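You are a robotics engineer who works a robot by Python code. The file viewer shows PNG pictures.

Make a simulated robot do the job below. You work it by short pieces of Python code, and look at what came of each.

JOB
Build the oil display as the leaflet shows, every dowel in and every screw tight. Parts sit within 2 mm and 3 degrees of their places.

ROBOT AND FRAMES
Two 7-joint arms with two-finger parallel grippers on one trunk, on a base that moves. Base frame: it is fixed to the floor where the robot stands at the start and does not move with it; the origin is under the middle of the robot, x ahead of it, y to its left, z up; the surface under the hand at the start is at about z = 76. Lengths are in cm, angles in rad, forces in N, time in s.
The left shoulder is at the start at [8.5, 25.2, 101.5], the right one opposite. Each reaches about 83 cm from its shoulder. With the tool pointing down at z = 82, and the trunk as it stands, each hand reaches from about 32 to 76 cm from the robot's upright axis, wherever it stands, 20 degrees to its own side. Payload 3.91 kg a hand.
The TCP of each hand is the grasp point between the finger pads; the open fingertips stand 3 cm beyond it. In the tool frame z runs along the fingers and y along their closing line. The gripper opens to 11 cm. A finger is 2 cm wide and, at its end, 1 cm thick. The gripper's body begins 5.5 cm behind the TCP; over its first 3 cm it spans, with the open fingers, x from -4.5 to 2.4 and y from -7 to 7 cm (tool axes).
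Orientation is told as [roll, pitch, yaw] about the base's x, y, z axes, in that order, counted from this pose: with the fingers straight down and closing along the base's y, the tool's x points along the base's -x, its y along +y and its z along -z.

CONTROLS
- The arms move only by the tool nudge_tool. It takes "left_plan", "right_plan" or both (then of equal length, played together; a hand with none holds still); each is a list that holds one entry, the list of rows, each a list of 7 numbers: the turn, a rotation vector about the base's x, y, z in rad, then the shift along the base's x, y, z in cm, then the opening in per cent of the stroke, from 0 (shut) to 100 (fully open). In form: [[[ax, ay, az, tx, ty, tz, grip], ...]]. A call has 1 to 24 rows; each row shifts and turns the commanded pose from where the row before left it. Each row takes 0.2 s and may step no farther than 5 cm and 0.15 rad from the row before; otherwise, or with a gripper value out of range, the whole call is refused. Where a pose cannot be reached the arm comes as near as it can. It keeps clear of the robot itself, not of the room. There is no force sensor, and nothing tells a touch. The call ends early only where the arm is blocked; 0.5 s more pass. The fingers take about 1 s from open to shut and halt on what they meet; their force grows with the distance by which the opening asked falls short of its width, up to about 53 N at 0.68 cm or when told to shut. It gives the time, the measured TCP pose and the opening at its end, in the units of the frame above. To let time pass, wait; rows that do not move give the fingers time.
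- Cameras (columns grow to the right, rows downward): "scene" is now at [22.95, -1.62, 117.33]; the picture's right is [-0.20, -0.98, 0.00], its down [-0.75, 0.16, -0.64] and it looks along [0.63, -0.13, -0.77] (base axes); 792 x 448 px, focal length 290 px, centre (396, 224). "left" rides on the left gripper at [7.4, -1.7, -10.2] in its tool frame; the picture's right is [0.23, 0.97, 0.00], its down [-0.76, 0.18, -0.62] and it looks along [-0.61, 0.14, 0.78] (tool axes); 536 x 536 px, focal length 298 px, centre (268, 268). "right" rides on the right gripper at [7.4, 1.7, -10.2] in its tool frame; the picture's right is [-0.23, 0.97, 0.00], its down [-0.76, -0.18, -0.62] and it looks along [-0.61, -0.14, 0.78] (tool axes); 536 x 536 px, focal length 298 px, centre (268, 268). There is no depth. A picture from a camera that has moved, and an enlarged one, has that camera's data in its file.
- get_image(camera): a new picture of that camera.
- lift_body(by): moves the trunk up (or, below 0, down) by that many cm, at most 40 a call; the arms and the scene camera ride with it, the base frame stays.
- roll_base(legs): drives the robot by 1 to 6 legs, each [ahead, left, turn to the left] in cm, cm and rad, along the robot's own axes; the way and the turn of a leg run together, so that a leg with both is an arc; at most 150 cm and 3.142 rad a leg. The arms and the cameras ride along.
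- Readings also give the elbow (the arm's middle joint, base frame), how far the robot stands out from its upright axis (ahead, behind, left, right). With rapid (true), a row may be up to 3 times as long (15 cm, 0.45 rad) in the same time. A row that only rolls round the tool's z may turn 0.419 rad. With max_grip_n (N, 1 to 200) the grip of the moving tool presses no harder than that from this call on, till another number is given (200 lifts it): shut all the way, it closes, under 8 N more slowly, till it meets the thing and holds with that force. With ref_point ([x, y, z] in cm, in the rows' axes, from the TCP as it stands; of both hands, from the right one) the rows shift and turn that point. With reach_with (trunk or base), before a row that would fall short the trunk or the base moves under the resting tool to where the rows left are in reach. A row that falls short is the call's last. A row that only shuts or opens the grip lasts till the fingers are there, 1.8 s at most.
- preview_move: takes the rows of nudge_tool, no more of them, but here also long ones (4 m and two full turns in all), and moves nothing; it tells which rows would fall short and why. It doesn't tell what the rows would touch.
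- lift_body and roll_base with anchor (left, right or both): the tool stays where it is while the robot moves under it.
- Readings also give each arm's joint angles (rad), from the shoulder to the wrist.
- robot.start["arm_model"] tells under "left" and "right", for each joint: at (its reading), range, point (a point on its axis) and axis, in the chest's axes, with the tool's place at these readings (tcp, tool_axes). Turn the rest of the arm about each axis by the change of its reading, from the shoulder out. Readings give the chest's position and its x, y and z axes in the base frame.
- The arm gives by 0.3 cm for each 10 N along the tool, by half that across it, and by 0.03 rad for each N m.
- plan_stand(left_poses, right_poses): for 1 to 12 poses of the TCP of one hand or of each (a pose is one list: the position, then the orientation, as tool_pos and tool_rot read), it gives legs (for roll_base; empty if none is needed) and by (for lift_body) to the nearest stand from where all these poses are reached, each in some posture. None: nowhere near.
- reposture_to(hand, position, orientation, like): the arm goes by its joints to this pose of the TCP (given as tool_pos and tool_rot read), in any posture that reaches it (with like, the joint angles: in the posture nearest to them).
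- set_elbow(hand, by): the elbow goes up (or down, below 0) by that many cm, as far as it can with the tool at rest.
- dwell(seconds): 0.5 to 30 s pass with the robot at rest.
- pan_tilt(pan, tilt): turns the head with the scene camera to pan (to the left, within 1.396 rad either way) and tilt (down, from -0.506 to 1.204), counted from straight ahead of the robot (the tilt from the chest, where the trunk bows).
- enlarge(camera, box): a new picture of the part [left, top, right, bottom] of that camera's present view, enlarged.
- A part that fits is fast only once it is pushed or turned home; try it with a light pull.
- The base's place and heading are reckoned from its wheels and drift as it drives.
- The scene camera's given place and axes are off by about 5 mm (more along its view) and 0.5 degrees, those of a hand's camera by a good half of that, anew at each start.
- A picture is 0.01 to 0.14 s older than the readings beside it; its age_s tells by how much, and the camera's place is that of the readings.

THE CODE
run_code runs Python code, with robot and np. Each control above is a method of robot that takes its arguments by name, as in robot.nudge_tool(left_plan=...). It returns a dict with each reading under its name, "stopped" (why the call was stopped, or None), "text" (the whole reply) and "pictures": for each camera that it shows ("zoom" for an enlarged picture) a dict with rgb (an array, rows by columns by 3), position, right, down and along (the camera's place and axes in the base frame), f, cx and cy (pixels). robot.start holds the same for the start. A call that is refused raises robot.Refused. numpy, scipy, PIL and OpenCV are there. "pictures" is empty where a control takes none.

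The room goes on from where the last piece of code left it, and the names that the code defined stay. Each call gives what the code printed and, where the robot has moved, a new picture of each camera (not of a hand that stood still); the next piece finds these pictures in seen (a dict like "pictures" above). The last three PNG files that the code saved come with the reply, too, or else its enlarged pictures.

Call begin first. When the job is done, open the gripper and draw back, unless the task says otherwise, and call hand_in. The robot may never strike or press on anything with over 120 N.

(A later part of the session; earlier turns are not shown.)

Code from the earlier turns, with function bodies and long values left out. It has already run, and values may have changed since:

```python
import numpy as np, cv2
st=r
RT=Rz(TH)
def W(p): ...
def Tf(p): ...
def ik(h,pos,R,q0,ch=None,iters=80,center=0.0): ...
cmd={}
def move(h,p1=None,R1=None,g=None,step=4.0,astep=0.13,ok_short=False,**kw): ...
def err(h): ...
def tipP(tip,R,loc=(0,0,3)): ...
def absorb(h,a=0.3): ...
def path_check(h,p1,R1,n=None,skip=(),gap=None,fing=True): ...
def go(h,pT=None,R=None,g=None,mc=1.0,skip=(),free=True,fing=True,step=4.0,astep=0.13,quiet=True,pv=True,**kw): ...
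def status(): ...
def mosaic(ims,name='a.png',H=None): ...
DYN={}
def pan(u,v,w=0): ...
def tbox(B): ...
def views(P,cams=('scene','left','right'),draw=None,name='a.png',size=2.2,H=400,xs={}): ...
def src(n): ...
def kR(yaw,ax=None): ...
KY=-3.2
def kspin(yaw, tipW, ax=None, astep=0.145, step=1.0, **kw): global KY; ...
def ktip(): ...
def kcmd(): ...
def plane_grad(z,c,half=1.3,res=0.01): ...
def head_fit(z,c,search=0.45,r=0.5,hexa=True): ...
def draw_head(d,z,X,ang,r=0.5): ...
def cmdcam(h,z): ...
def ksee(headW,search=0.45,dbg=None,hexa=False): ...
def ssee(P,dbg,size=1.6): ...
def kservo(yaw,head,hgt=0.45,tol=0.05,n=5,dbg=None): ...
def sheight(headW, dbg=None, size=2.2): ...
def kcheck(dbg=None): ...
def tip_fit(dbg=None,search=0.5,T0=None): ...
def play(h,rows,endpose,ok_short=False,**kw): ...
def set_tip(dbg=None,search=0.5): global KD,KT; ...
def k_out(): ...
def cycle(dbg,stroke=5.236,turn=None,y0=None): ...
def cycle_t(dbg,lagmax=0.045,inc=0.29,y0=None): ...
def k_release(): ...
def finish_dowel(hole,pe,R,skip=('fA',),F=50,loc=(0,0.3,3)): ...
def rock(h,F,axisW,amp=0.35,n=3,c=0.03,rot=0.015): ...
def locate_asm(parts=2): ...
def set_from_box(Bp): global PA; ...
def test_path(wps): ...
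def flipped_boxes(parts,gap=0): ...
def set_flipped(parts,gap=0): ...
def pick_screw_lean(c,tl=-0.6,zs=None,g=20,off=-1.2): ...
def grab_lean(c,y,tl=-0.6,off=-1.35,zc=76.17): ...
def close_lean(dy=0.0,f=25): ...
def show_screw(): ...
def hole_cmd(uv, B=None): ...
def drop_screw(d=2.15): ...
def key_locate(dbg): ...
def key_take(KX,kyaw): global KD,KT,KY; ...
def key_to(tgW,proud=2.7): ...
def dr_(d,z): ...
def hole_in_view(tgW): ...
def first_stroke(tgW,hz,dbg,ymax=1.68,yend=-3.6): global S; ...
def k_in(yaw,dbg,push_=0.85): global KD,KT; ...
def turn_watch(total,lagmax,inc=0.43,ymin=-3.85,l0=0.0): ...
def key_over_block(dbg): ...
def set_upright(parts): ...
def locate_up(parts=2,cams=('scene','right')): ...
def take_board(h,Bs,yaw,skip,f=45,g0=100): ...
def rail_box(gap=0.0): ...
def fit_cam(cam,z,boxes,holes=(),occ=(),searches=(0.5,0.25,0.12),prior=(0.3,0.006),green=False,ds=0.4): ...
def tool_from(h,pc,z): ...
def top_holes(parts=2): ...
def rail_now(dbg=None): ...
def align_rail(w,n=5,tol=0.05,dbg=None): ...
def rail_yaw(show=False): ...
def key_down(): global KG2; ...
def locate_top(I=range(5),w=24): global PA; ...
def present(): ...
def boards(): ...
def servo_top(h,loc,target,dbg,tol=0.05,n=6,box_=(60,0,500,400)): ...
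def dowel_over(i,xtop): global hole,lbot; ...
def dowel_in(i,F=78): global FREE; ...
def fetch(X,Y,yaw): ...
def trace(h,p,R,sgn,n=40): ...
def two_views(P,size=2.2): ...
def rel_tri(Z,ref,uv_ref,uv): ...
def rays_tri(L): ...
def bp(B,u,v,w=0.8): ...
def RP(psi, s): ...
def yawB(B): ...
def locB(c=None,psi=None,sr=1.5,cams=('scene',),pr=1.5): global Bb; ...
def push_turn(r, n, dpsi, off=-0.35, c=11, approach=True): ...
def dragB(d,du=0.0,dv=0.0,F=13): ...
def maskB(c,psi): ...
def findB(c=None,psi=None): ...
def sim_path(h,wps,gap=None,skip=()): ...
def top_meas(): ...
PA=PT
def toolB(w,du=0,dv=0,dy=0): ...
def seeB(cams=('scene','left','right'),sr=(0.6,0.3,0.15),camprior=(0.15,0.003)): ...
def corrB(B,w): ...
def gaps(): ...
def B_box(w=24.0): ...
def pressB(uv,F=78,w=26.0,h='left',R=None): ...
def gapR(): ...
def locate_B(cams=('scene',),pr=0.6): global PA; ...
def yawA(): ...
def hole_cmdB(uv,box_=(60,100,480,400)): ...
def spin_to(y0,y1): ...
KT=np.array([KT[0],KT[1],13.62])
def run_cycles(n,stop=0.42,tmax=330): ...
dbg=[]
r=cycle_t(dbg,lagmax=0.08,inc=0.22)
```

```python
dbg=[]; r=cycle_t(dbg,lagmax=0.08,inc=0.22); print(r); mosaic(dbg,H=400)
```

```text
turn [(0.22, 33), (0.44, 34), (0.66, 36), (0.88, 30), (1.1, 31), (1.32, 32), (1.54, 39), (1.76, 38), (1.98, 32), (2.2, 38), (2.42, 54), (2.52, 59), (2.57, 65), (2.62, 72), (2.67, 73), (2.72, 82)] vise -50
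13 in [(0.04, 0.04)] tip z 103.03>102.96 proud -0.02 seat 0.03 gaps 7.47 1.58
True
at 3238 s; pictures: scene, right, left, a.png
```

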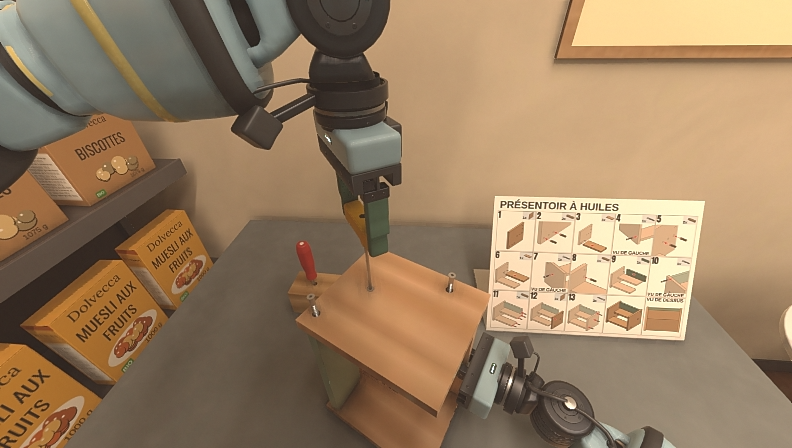

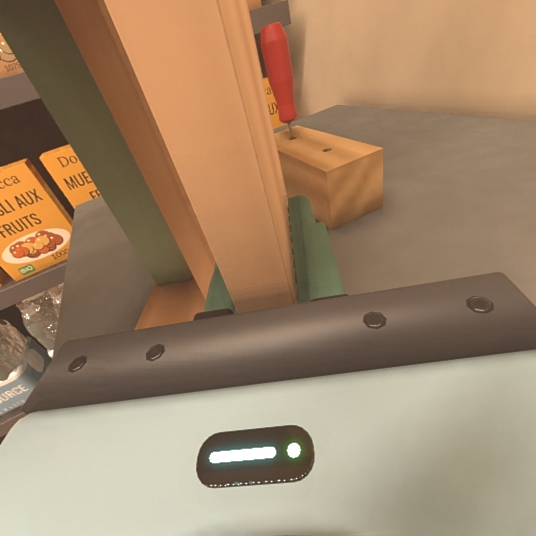

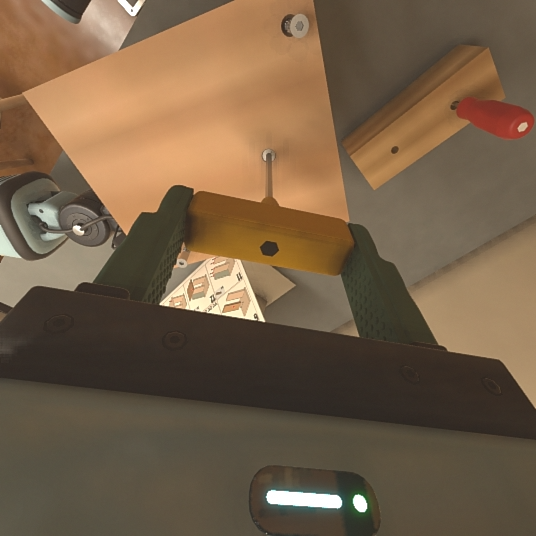

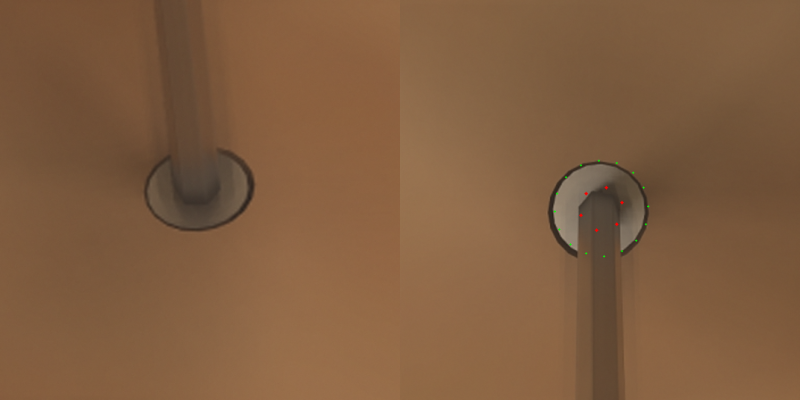

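```python
k_release(); kspin(KY,kcmd()+[0,0,2.5]); kspin(1.3,kcmd()); DYN.pop('sc1'); status()
mosaic(locate_B(pr=0.4))
q0=np.array(st['left_joint angles'])
for P in [Tf(pan(3.2,0,0))[:2],Tf(pan(3.2,0,0))[:2]+[0,3],Tf(pan(16.4,12.7,0))[:2],Tf(pan(16.4,12.7,0))[:2]+[4,-4],Tf(pan(16.4,12.7,0))[:2]+[5,-6]]:
    for z_ in (107,103):
        R=kR(1.68); q,e,m,pts=ik('left',tipP(W([*P,z_]),R,KT),R,q0); print(P.round(1),z_,q.round(2),round(e,2),round(m,2),Tf(pts[3]).round(0))
```

```text
released (array([-0.03,  0.01,  0.49]), array([ 0.001, -0.007,  0.004])) (array([-0.04,  0.06, -0.04]), array([ 0.001,  0.   , -0.01 ]))
(array([-0.07,  0.01,  0.03]), array([ 0.004,  0.001, -0.009]))
left [ 53.82   9.77 122.  ] rpy [-0.  -0.   1.3] gap 7.47 q [2.719, 0.363, -1.801, 1.546, 2.234, -1.644, 2.424] elb [ 38.  36. 137.] [(13.3, 'sc3', 'finger'), (15.5, 'sc2', 'finger')]
right [55.26 -1.14 87.57] rpy [-3.11  1.56  1.19] gap 1.57 q [0.726, 0.562, -0.792, 1.799, -1.037, 0.375, -1.491] elb [ 25. -39.  89.] [(-0.2, 's1', 'finger'), (3.7, 's2', 'finger')]
panel 1.1609 [53.72 -4.27 77.56]
panel 1.1605 [53.72 -4.28 77.56]
[55.  -1.3] 107 [ 2.7   0.03 -1.85  1.26  2.3  -1.59  2.81] 0.0 0.19 [ 40.  25. 137.]
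[55.  -1.3] 103 [ 2.66  0.05 -1.88  1.36  2.27 -1.5   2.85] 0.0 0.15 [ 41.  26. 136.]
[55.   1.7] 107 [ 2.71  0.12 -1.86  1.35  2.29 -1.58  2.8 ] 0.0 0.2 [ 40.  28. 137.]
[55.   1.7] 103 [ 2.67  0.14 -1.89  1.44  2.25 -1.49  2.84] 0.0 0.16 [ 40.  29. 136.]
[48.6 15.8] 107 [ 2.83  0.58 -1.88  1.85  2.27 -1.58  2.84] 0.0 0.13 [ 34.  43. 138.]
[48.6 15.8] 103 [ 2.79  0.59 -1.92  1.93  2.21 -1.49  2.87] 0.0 0.13 [ 35.  43. 136.]
[52.6 11.8] 107 [ 2.77  0.43 -1.88  1.66  2.26 -1.57  2.79] 0.0 0.19 [ 37.  38. 138.]
[52.6 11.8] 103 [ 2.73  0.44 -1.92  1.74  2.21 -1.49  2.83] 0.0 0.17 [ 38.  39. 136.]
[53.6  9.8] 107 [ 2.75  0.36 -1.88  1.59  2.26 -1.57  2.79] 0.0 0.21 [ 38.  36. 138.]
[53.6  9.8] 103 [ 2.71  0.38 -1.91  1.67  2.22 -1.49  2.83] 0.0 0.18 [ 39.  37. 136.]
at 3247 s; pictures: scene, right, left, a.png
```

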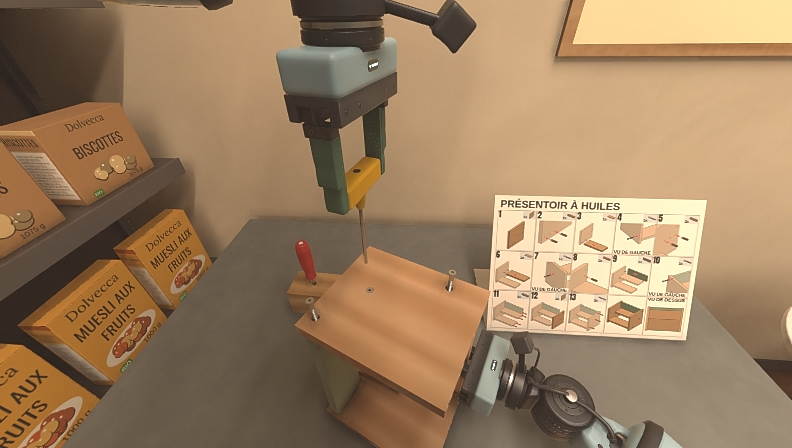

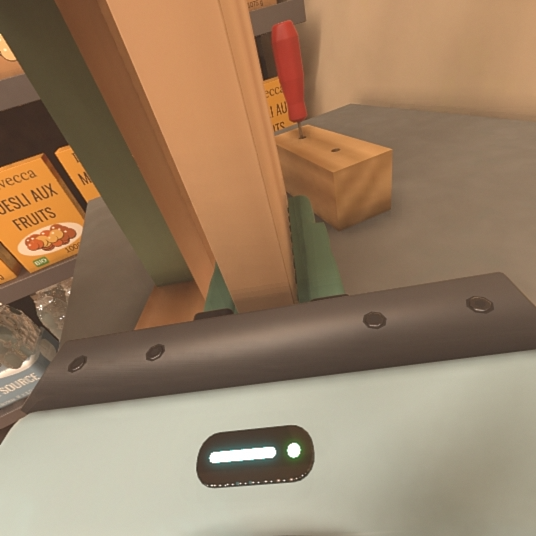

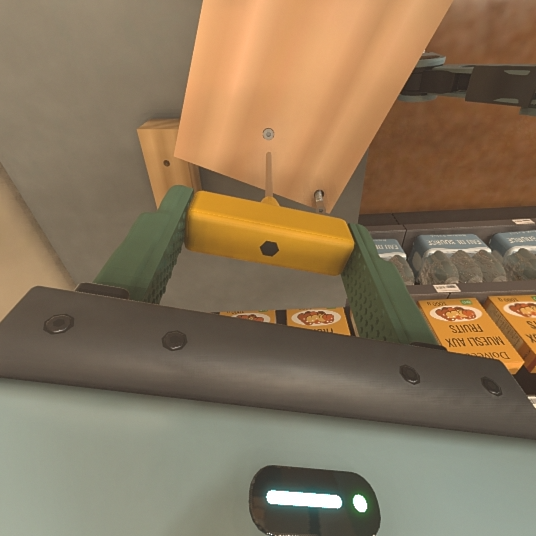

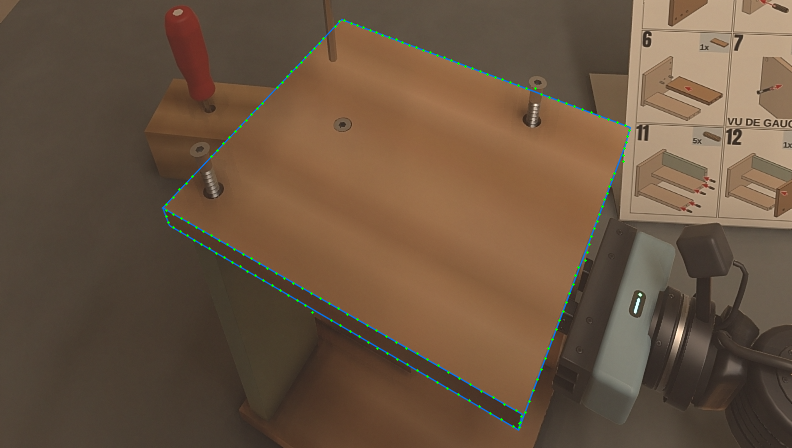

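```python
def key_near(tgW,proud=2.9):
    R=kR(KY); t=kcmd(); t[2]=max(t[2],tgW[2]+proud+2.2); kspin(KY,t)
    go('left',Tf(tipP(np.r_[(tgW+W([1.3,0,0]))[:2],t[2]],R,KT)),R,quiet=False)
    kspin(KY,tgW+W([1.3,0,proud+1.0])); absorb('left',0.4); set_tip(search=0.15); print('KT',KT)
tg=pan(3.2,0,25.62); kspin(1.5,kcmd()); key_near(tg); dbg=[]
Hh=ksee(tg+[0,0,2.9],dbg=dbg,hexa=True); print(Tf(Hh['X']-tg),Hh['r'],Hh['s'],Hh['ang'],Hh['sh']); hs=sheight(tg+[0,0,2.9],dbg); print(hs,tg[2]); Ho=hole_in_view(tg); print(Tf(Ho['X']-tg),Ho['r'],Ho['s']); mosaic(dbg,H=420); status()
```

```text
((13.2, 'sc2', 'finger', np.float64(1.0)), np.float64(0.0), np.float64(0.29), array([ 2.67,  0.01, -1.81,  1.16,  2.27, -1.66,  2.59]))
KT [ 0.027  0.028 13.62 ]
[ 0.279 -0.169  2.9  ] 0.5083133332653597 1.0000000000000002 0.20463651314780687 0.909983571726429
(106.3009788008439, 1.0) 103.18
[ 0.174 -0.114  0.   ] 0.5467267140435175 0.8151213168128599
left [ 56.35  -1.33 120.65] rpy [-0.01 -0.01  1.49] gap 7.47 q [2.662, 0.024, -1.81, 1.206, 2.255, -1.628, 2.613] elb [ 41.  25. 136.] [(11.7, 'sc2', 'finger'), (14.4, 'B', 'finger')]
right [55.25 -1.16 87.57] rpy [-3.11  1.56  1.19] gap 1.57 q [0.731, 0.565, -0.794, 1.805, -1.038, 0.372, -1.485] elb [ 25. -39.  89.] [(-0.2, 's1', 'finger'), (3.5, 's2', 'finger')]
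at 3252 s; pictures: scene, right, left, a.png
```

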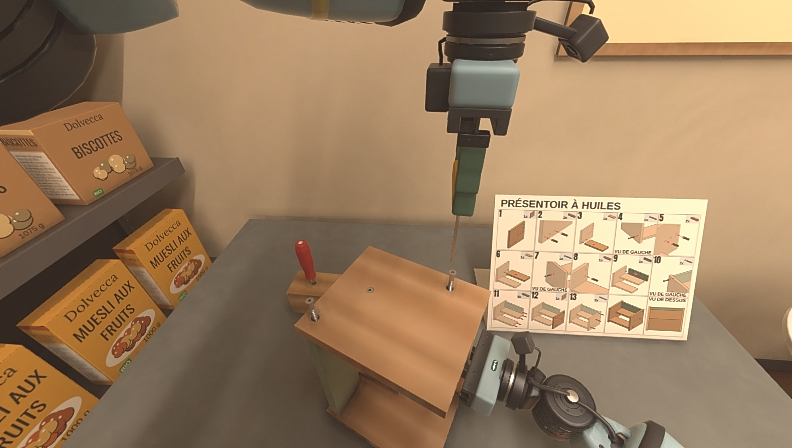

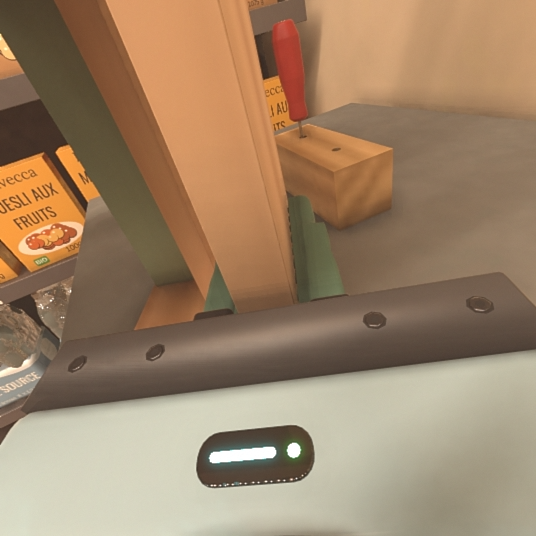

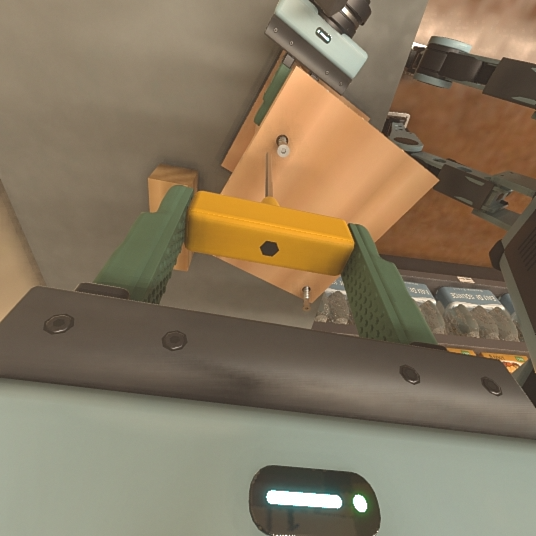

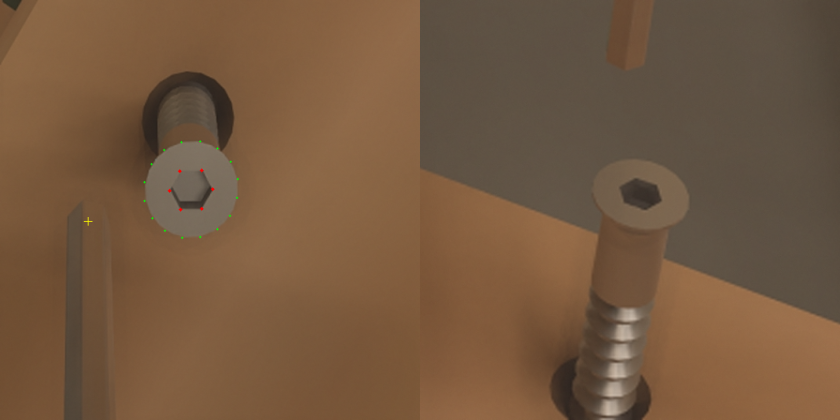

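```python
dbg=[]; first_stroke(tg,106.15,dbg); mosaic(dbg[-3:],'b.png',H=400); print(KY)
if KY+5.236>1.72: 
    k_out(); y0=KY+np.pi/3*np.floor((1.72-KY)/(np.pi/3)); cycle(dbg,y0=y0)
else: cycle(dbg)
mosaic(dbg[-2:],H=400)
```

```text
lean [ 0.04 -0.07  0.  ] 0.55 0.78 ang 0.19 0.92
first [(0.03, 0.06)] tip z 106.06>105.80 (105.86814093046337, 0.87) (array([-0.1 ,  0.09,  0.71]), array([ 0.003, -0.002,  0.012])) [0.03 0.  ]
-3.6
2 in [(0.04, 0.05)] tip z 105.74>105.39 lag 0.007 [-0.005 -0.002  0.01 ] head 105.68 seen 105.65 (0.88) proud 2.50 seat 0.04 q [ 2.4  -1.82 -2.29] vise 0.001 [0.02 0.04]
at 3287 s; pictures: scene, right, left, b.png, a.png
```

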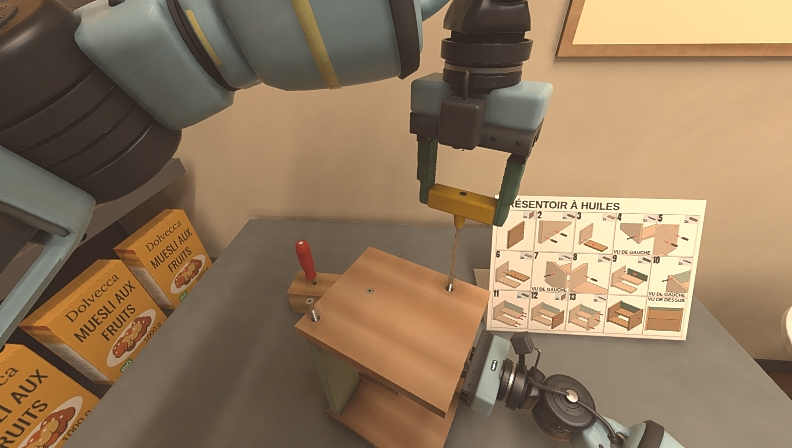

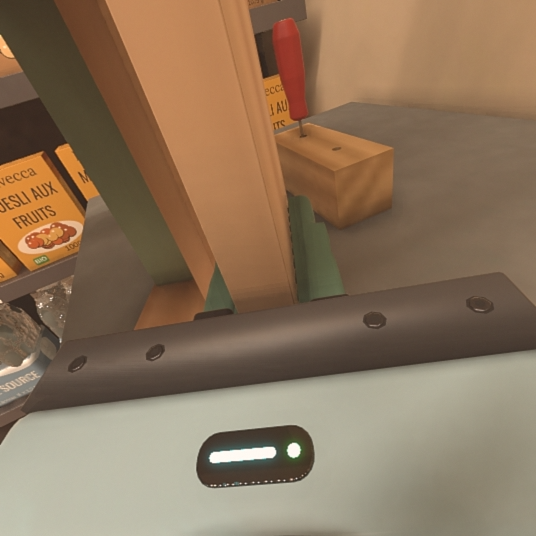

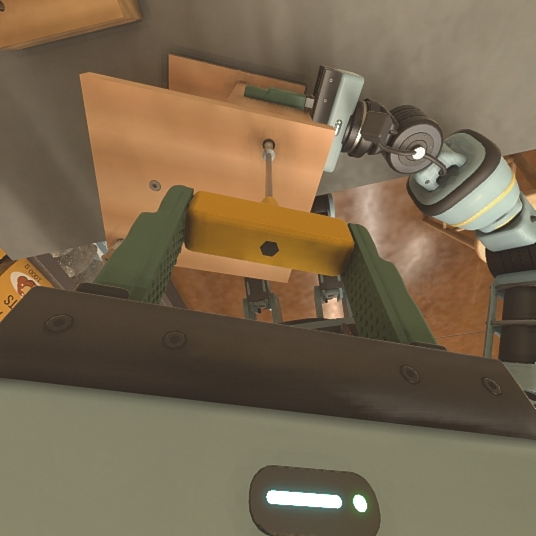

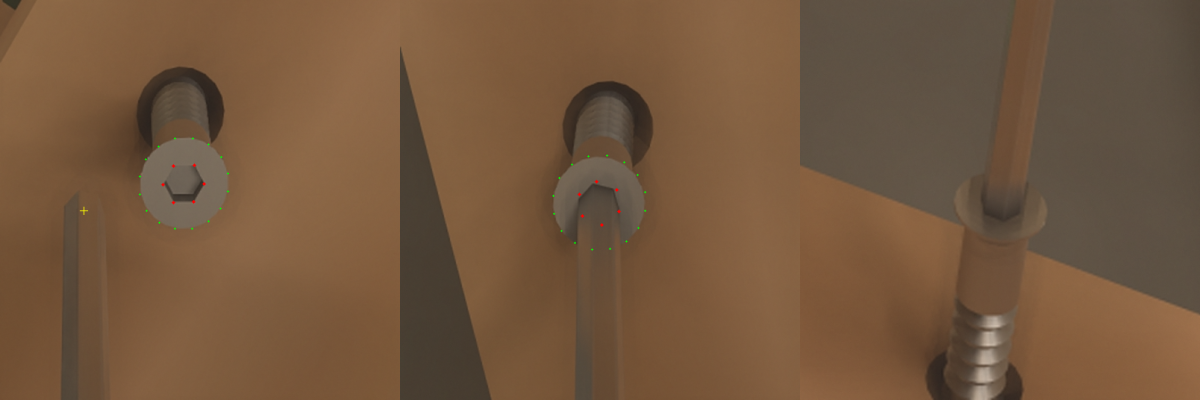

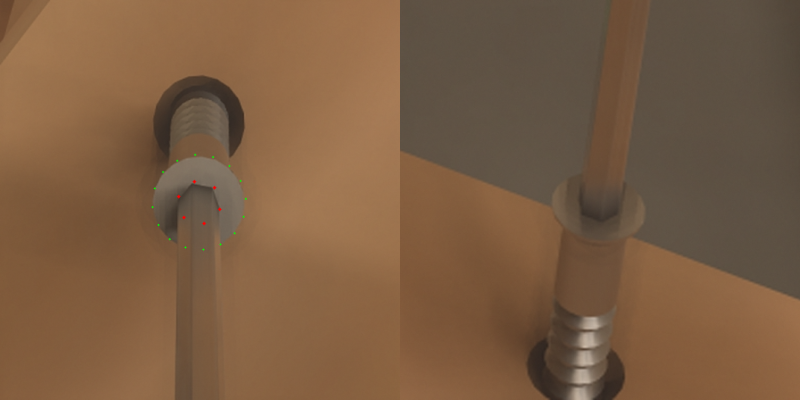

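```python
pr=run_cycles(4,stop=0.5,tmax=280)
```

```text
3 in [(0.03, 0.05)] tip z 105.52>105.17 lag 0.006 [-0.007 -0.004  0.009] head 105.42 seen 105.40 (0.88) proud 2.24 seat 0.03 q [ 2.38 -1.82 -2.28] vise -0.003 [0.03 0.03]
4 in [(0.04, 0.05)] tip z 105.33>104.98 lag 0.006 [-0.004 -0.004  0.012] head 105.19 seen 105.16 (0.89) proud 2.01 seat 0.03 q [ 2.42 -1.79 -2.29] vise -0.005 [0.03 0.03]
5 in [(0.03, 0.06)] tip z 105.03>104.70 lag 0.007 [-0.009 -0.004  0.011] head 104.93 seen 104.92 (0.89) proud 1.75 seat 0.03 q [ 2.38 -1.8  -2.28] vise -0.009 [0.03 0.03]
wall 416
at 3348 s; pictures: scene, right, left, a.png
```

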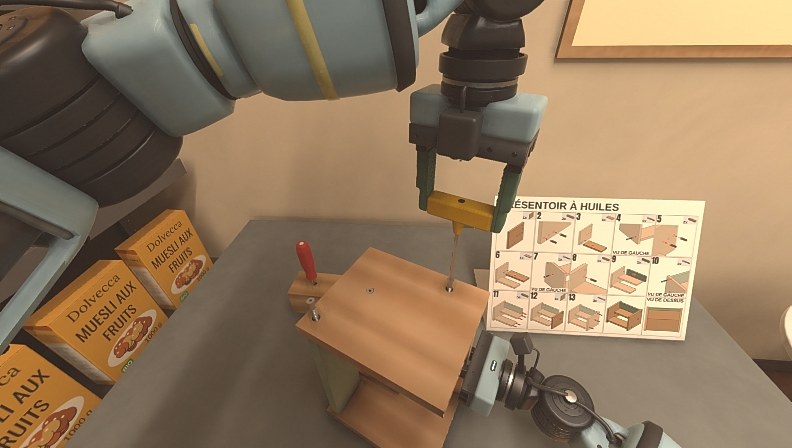

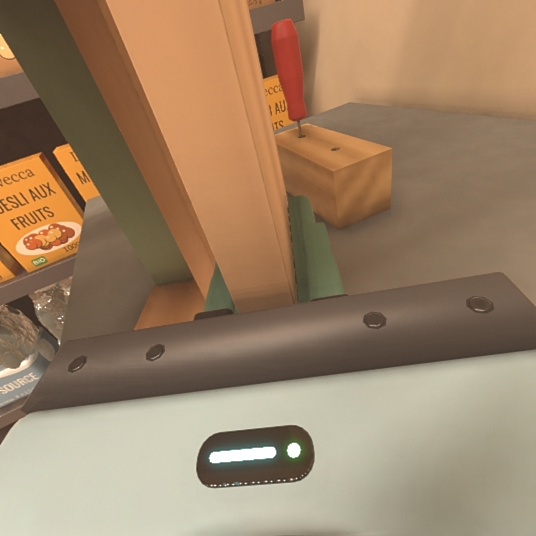

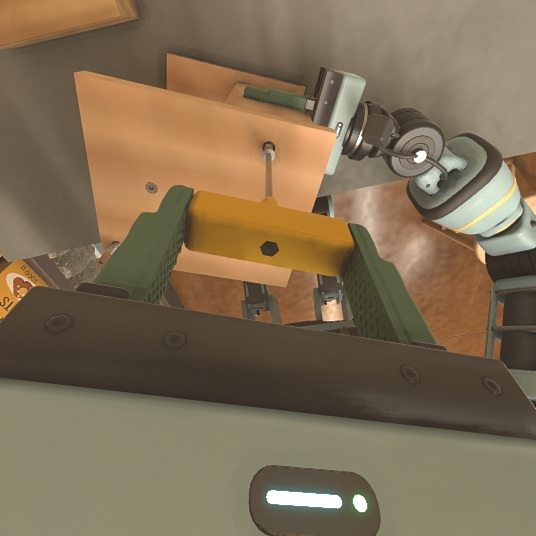

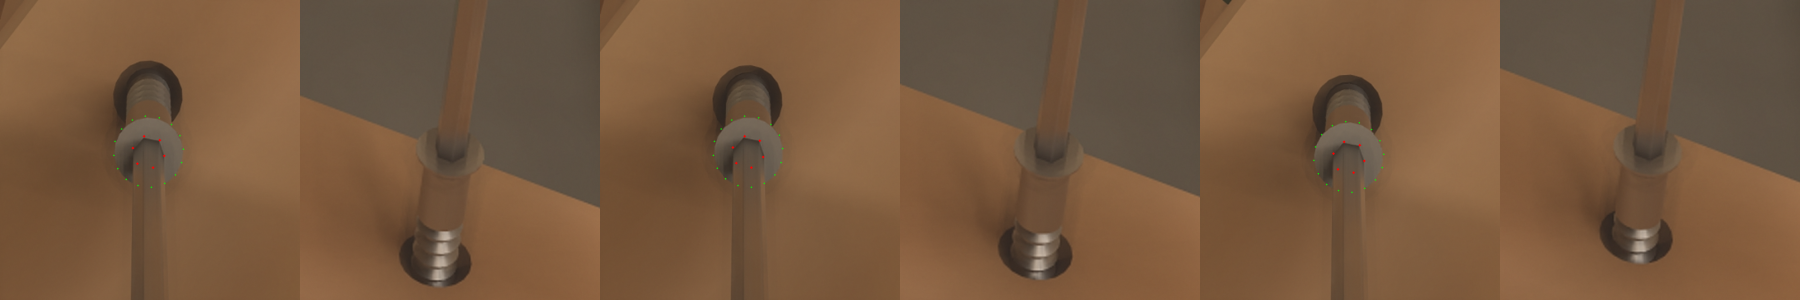

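```python
pr=run_cycles(3,stop=0.5,tmax=260)
```

```text
6 in [(0.03, 0.05)] tip z 104.70>104.60 lag 0.008 [-0.009 -0.001  0.014] head 104.73 seen 104.66 (0.89) proud 1.55 seat 0.03 q [ 2.39 -1.8  -2.28] vise -0.007 [0.03 0.03]
7 in [(0.04, 0.05)] tip z 104.58>104.25 lag 0.007 [-0.003 -0.002  0.018] head 104.47 seen 104.42 (0.89) proud 1.29 seat 0.03 q [ 2.39 -1.79 -2.27] vise -0.012 [0.03 0.03]
wall 281
at 3389 s; pictures: scene, right, left, a.png
```

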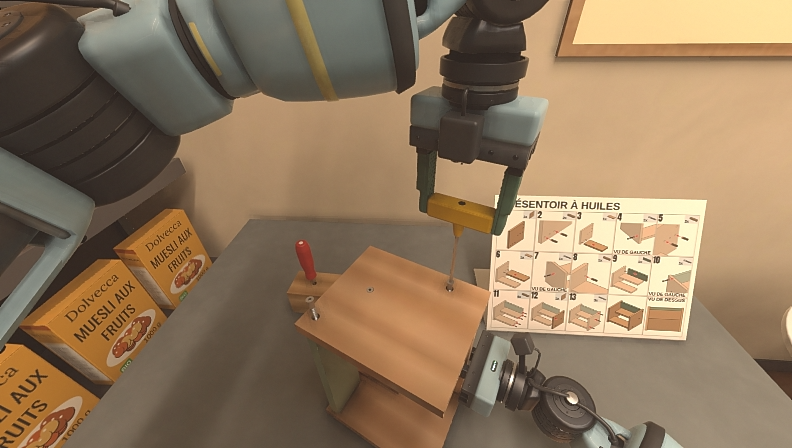

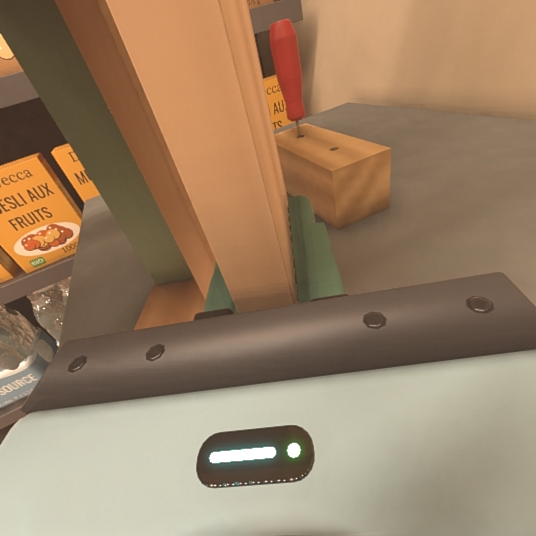

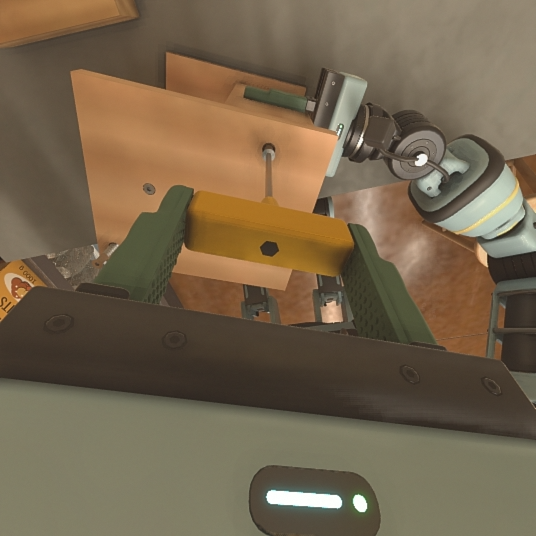

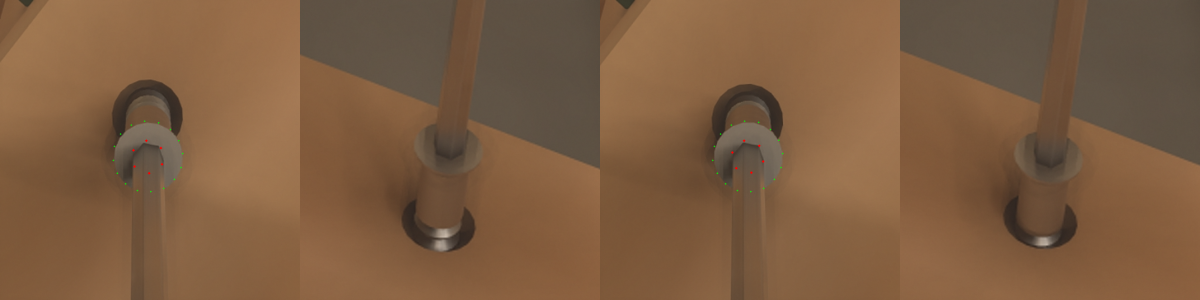

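```python
pr=run_cycles(3,stop=0.45,tmax=250)
```

```text
8 in [(0.04, 0.04)] tip z 104.41>104.11 lag 0.012 [ 0.004 -0.     0.014] head 104.26 seen 104.21 (0.90) proud 1.08 seat 0.03 q [ 2.37 -1.8  -2.27] vise -0.015 [0.03 0.03]
9 in [(0.04, 0.05)] tip z 103.95>103.84 lag 0.016 [-0.002 -0.004  0.017] head 104.00 seen 103.90 (0.91) proud 0.82 seat 0.04 q [ 2.34 -1.81 -2.26] vise -0.018 [0.03 0.03]
10 in [(0.05, 0.04)] tip z 103.83>103.47 lag 0.016 [-0.004 -0.003  0.021] head 103.75 seen 103.77 (0.90) proud 0.57 seat 0.04 q [ 2.36 -1.81 -2.26] vise -0.024 [0.03 0.03]
wall 359
at 3451 s; pictures: scene, left, a.png
```

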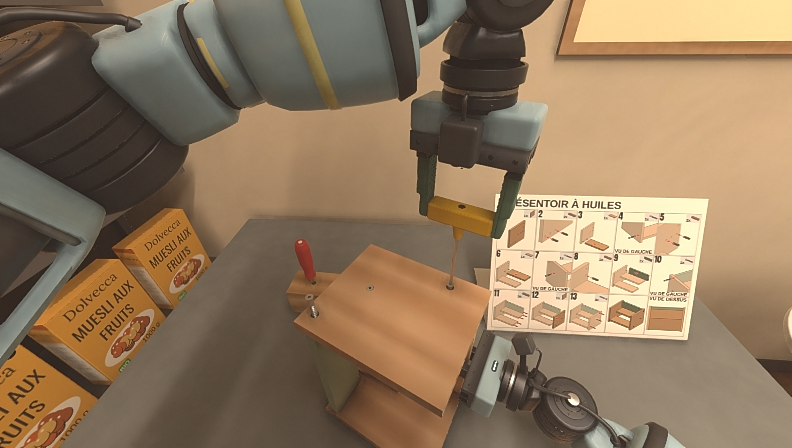

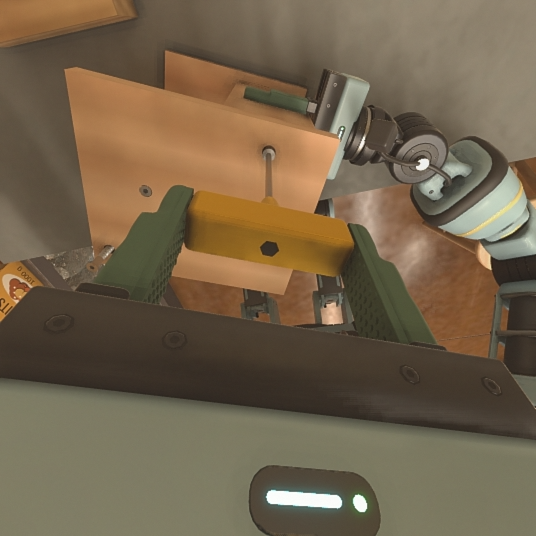

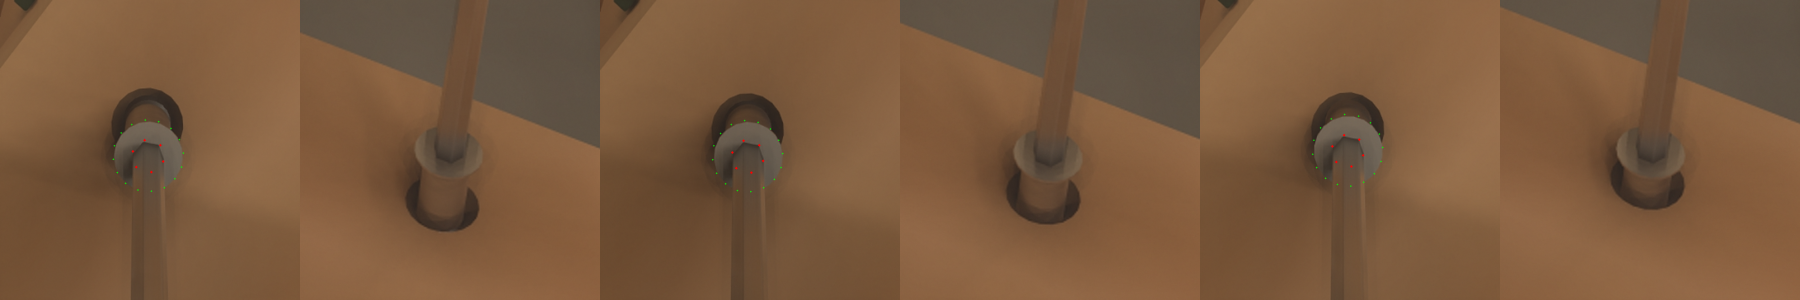

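```python
dbg=[]; pr=cycle(dbg); r=cycle_t(dbg,lagmax=0.08,inc=0.3); print(r); mosaic(dbg,H=400)
```

```text
11 in [(0.05, 0.03)] tip z 103.65>103.31 lag 0.012 [-0.001 -0.004  0.022] head 103.49 seen 103.42 (0.90) proud 0.31 seat 0.03 q [ 2.37 -1.78 -2.26] vise -0.027 [0.04 0.02]
 turn [(0.3, 27), (0.6, 29), (0.9, 26), (1.2, 28), (1.5, 30), (1.8, 27), (2.1, 23), (2.4, 31), (2.7, 29), (3.0, 28), (3.3, 29), (3.6, 27), (3.9, 28), (4.2, 31), (4.5, 28), (4.8, 25), (5.1, 25), (5.24, 29)] vise -27
12 in [(0.04, 0.04)] tip z 103.23>103.03 proud 0.09 seat 0.04 gaps 7.46 1.58
False
at 3503 s; pictures: scene, right, left, a.png
```

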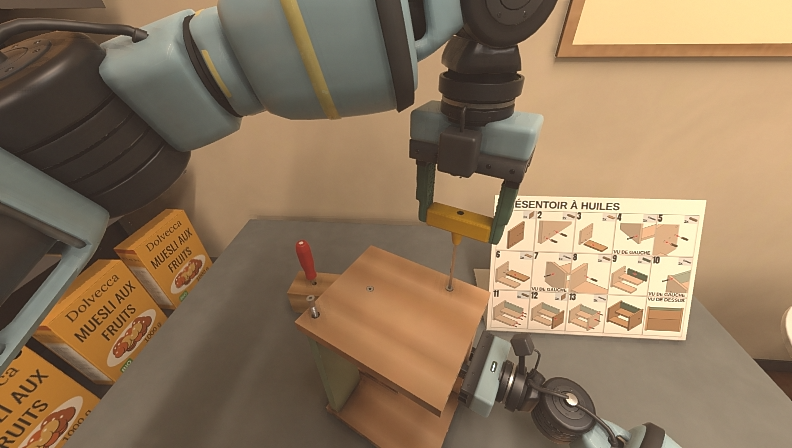

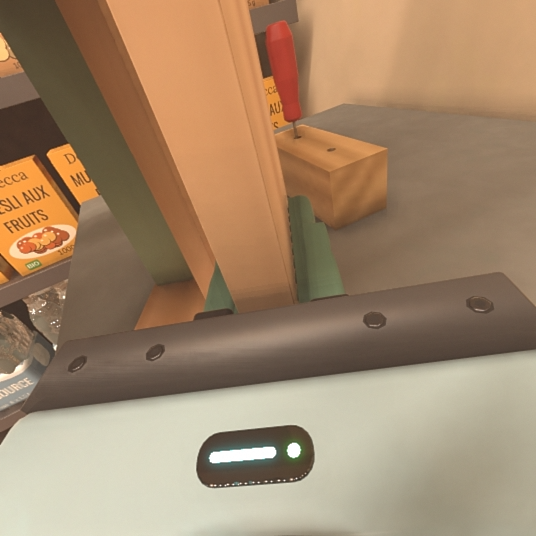

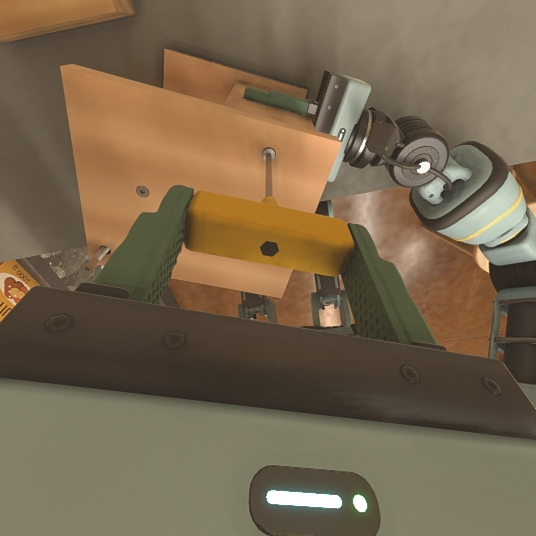

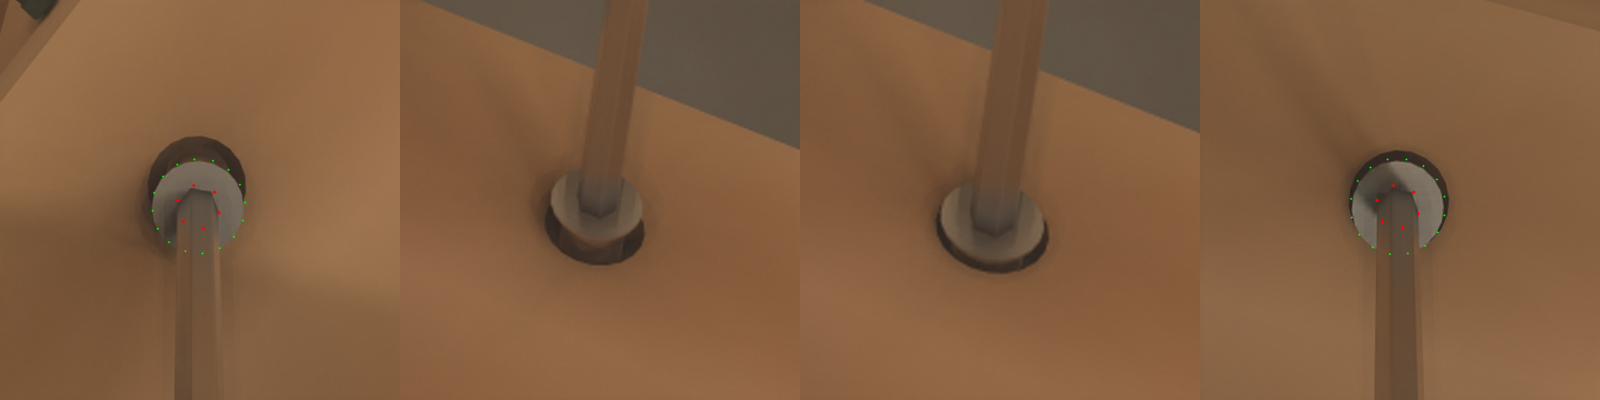

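```python
dbg=[]; r=cycle_t(dbg,lagmax=0.08,inc=0.22); print(r); mosaic(dbg,H=400)
```

```text
turn [(0.22, 30), (0.44, 34), (0.66, 33), (0.88, 34), (1.1, 28), (1.32, 37), (1.54, 34), (1.76, 31), (1.98, 36), (2.2, 32), (2.42, 29), (2.64, 31), (2.86, 33), (3.08, 29), (3.3, 30), (3.52, 46), (3.62, 50), (3.72, 60), (3.77, 69), (3.82, 63), (3.87, 81)] vise -61
13 in [(0.06, 0.03)] tip z 103.06>102.88 proud -0.06 seat 0.06 gaps 7.46 1.57
True
at 3531 s; pictures: scene, right, left, a.png
```

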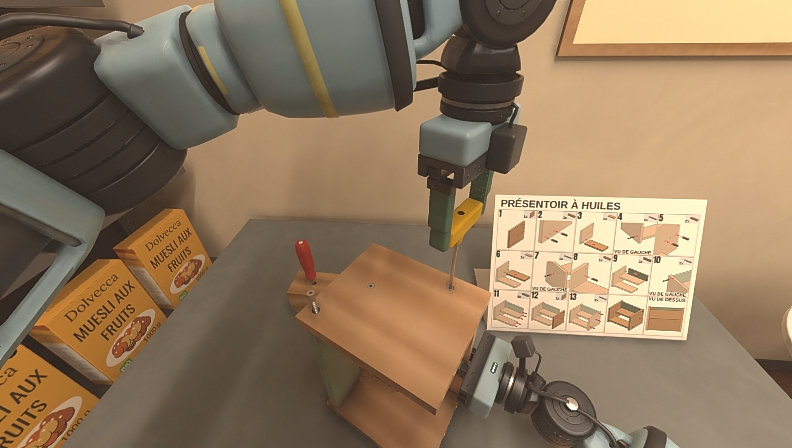

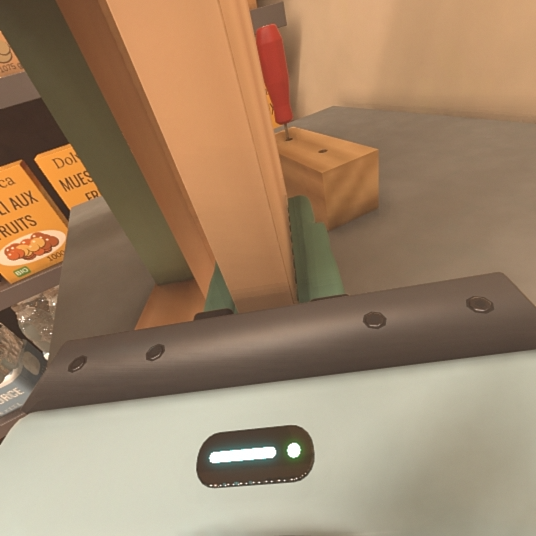

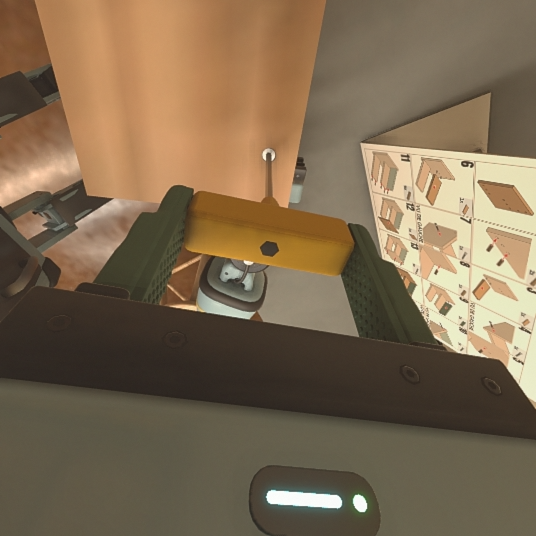

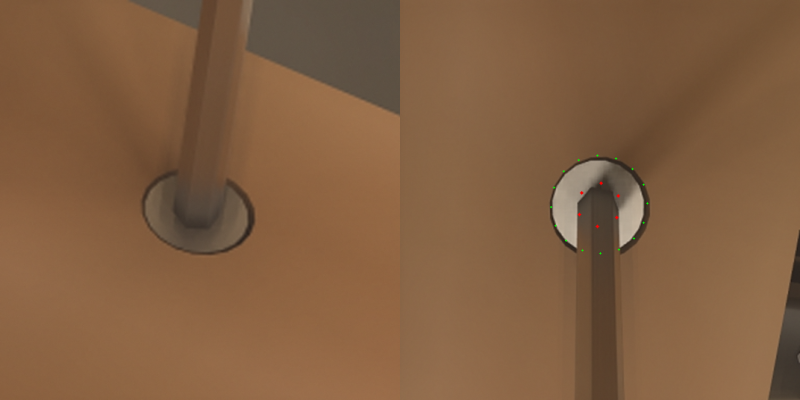

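```python
k_release(); kspin(KY,kcmd()+[0,0,3.0]); kspin(1.3,kcmd()); DYN.pop('sc2')
def shift_asm(d,lift=0.35):
    global PA
    d=np.array([d[0],d[1],0.]); sk=('A','B','s1','s2','s3','sc3'); p0=cmd['right'][0].copy()
    print(path_check('right',p0+W(d),cmd['right'][1],skip=sk))
    move('right',p0+[0,0,lift],step=0.3); move('right',p0+W(d)*1.03+[0,0,lift],step=0.7); move('right',p0+W(d),step=0.3); print(err('right'))
    PA=(PA[0],PA[1]+d); return locate_B(pr=0.5)
mosaic(shift_asm((4,-4.5))); DYN['sc3']=tbox((pan(16.4,12.7,27.1),RT,np.array([.5,.5,1.45]))); status()
```

```text
released (array([-0.17,  0.04,  0.63]), array([ 0.004, -0.004,  0.003])) (array([-0.04,  0.01,  0.03]), array([ 0.   , -0.001, -0.022]))
(array([-0.22, -0.03,  0.07]), array([-0.002,  0.001, -0.008]))
((5.0, 'table', 'fore', np.float64(0.33)), np.float64(0.0), np.float64(0.84), array([ 0.76,  0.57, -0.68,  1.67, -0.94,  0.54, -1.55]))
(array([-0.07, -0.19, -0.05]), array([ 0.009, -0.003,  0.002]))
panel 1.1648 [57.67 -9.1  77.56]
panel 1.1649 [57.68 -9.1  77.56]
left [ 55.03  -1.38 122.65] rpy [ 0.   -0.    1.29] gap 7.47 q [2.702, 0.024, -1.819, 1.204, 2.304, -1.646, 2.409] elb [ 40.  25. 137.] [(16.5, 'B', 'finger'), (16.6, 'sc3', 'finger')]
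right [59.15 -5.95 87.51] rpy [-3.05  1.56  1.26] gap 1.57 q [0.747, 0.569, -0.67, 1.67, -0.934, 0.553, -1.56] elb [ 26. -40.  89.] [(-0.1, 's1', 'finger'), (3.5, 's2', 'finger')]
at 3544 s; pictures: scene, right, left, a.png
```

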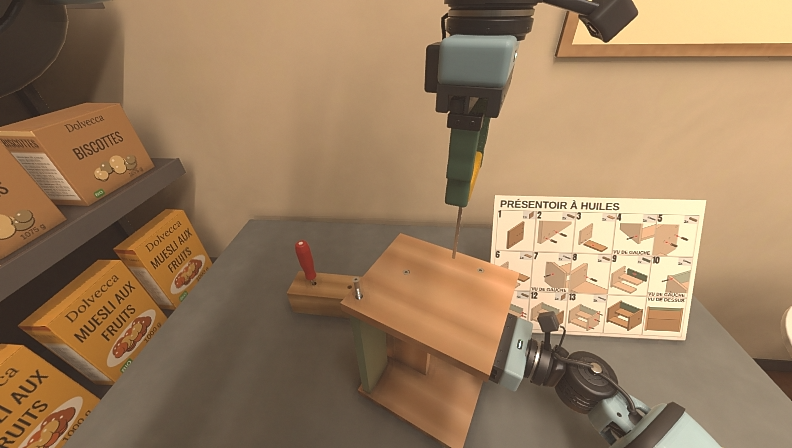

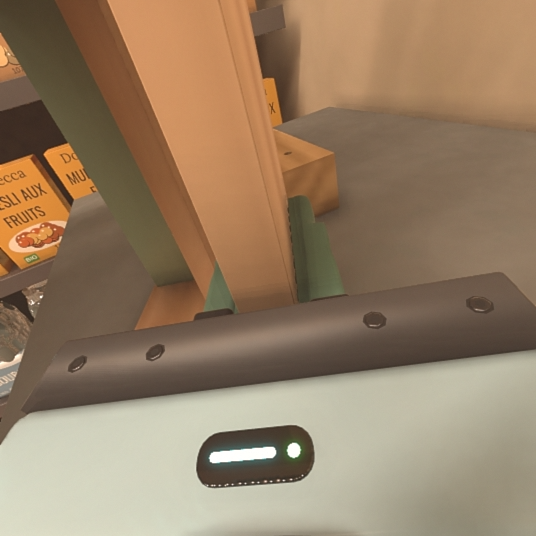

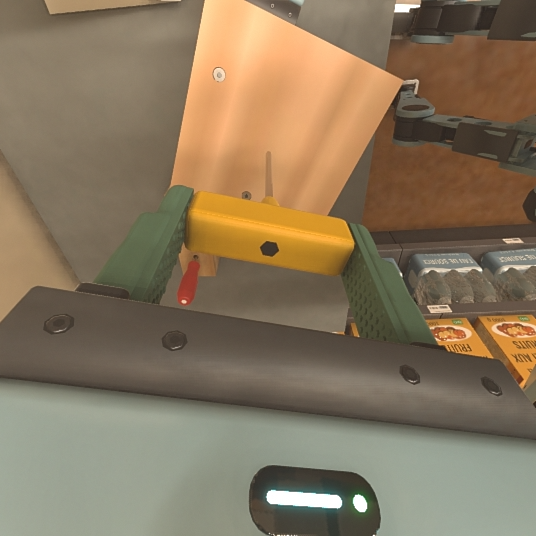

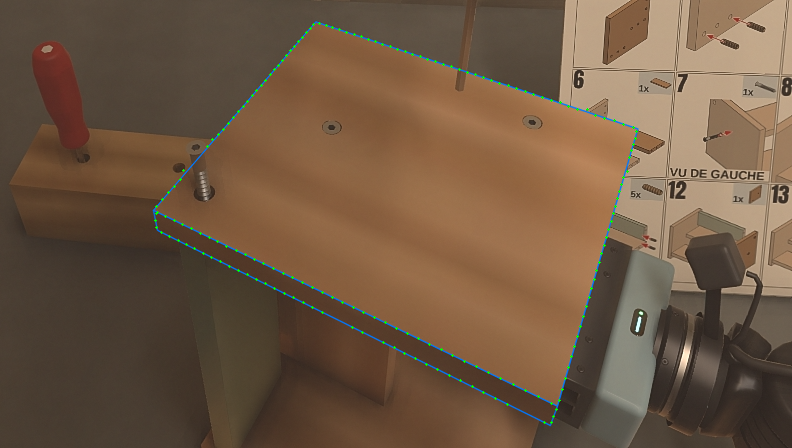

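```python
tg=pan(16.4,12.7,25.61); kspin(1.5,kcmd()); key_near(tg); dbg=[]
Hh=ksee(tg+[0,0,2.9],dbg=dbg,hexa=True); print(Tf(tg),Tf(Hh['X']-tg),Hh['r'],Hh['s'],Hh['ang'],Hh['sh']); hs=sheight(tg+[0,0,2.9],dbg); print(hs,tg[2]); Ho=hole_in_view(tg); print(Tf(Ho['X']-tg),Ho['r'],Ho['s']); mosaic(dbg,H=420); status()
```

```text
((13.6, 'sc3', 'finger', np.float64(0.8)), np.float64(0.0), np.float64(0.18), array([ 2.78,  0.37, -1.88,  1.55,  2.29, -1.62,  2.58]))
KT [ 0.059  0.005 13.62 ]
[ 52.484  10.98  103.17 ] [0.389 0.38  2.9  ] 0.49575493382374713 1.0000000000000002 0.9393061033681183 1.0
(106.58852289309243, 1.0) 103.17
[0.2   0.097 0.   ] 0.5545389349674892 0.8211255590641281
left [ 53.7   11.05 120.76] rpy [ 0.  -0.   1.5] gap 7.47 q [2.719, 0.401, -1.834, 1.599, 2.229, -1.613, 2.615] elb [ 38.  38. 137.] [(11.8, 'sc3', 'finger'), (14.6, 'B', 'finger')]
right [59.12 -5.71 87.56] rpy [-3.1   1.56  1.21] gap 1.58 q [0.744, 0.565, -0.67, 1.672, -0.937, 0.546, -1.562] elb [ 25. -39.  89.] [(-0.0, 's1', 'finger'), (3.3, 's2', 'finger')]
at 3548 s; pictures: scene, left, a.png
```

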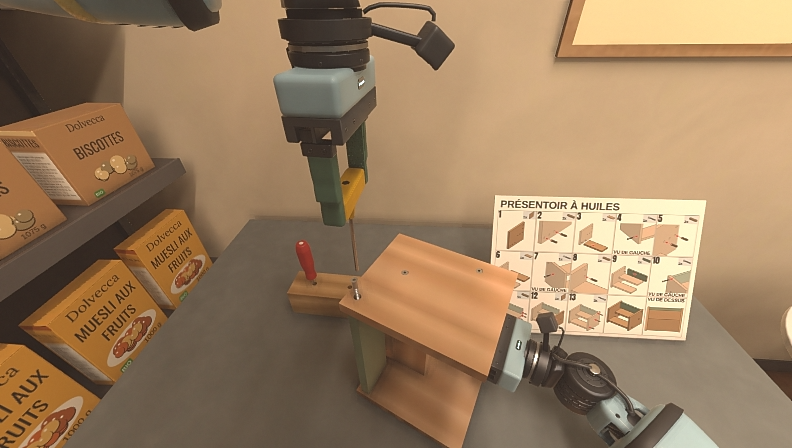

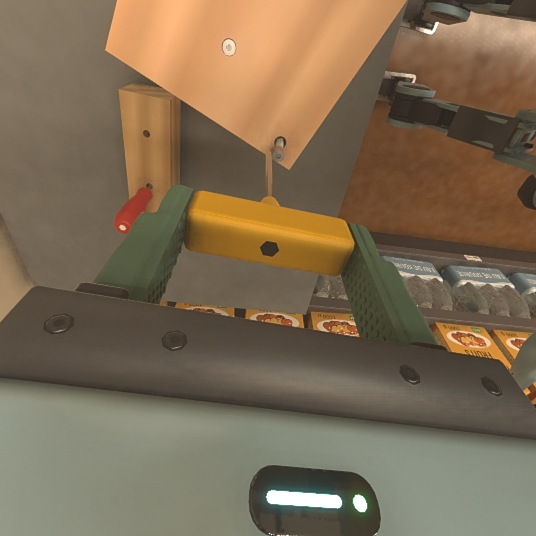

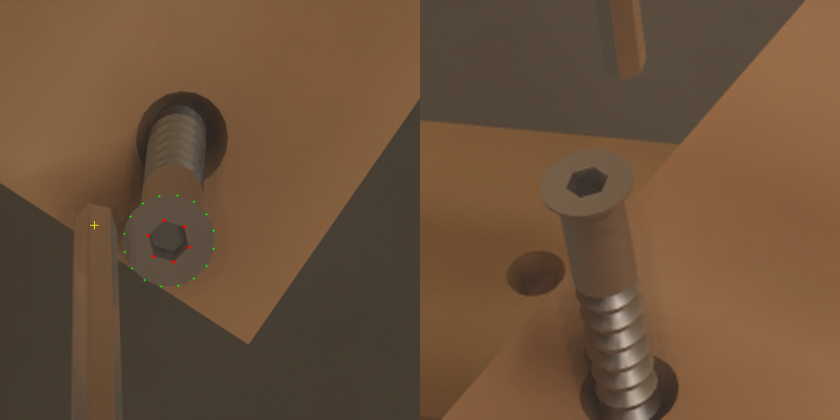

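```python
dbg=[]; first_stroke(tg,106.2,dbg); mosaic(dbg[-3:],'b.png',H=400); print(KY)
cycle(dbg); mosaic(dbg[-2:],H=400)
```

```text
lean [0.2  0.24 0.  ] 0.55 0.83 ang 0.97 1.0
first [(0.05, 0.05)] tip z 106.06>105.76 (105.89219277637002, 0.9) (array([ 0.11, -0.07,  0.65]), array([-0.001, -0.001,  0.011])) [0.02 0.  ]
-3.6
2 in [(0.02, 0.07)] tip z 105.81>105.50 lag 0.003 [ 0.002 -0.006  0.014] head 105.74 seen 105.73 (0.90) proud 2.57 seat 0.02 q [ 2.44 -1.81 -2.29] vise -0.002 [0.08 0.01]
at 3579 s; pictures: scene, right, left, b.png, a.png
```

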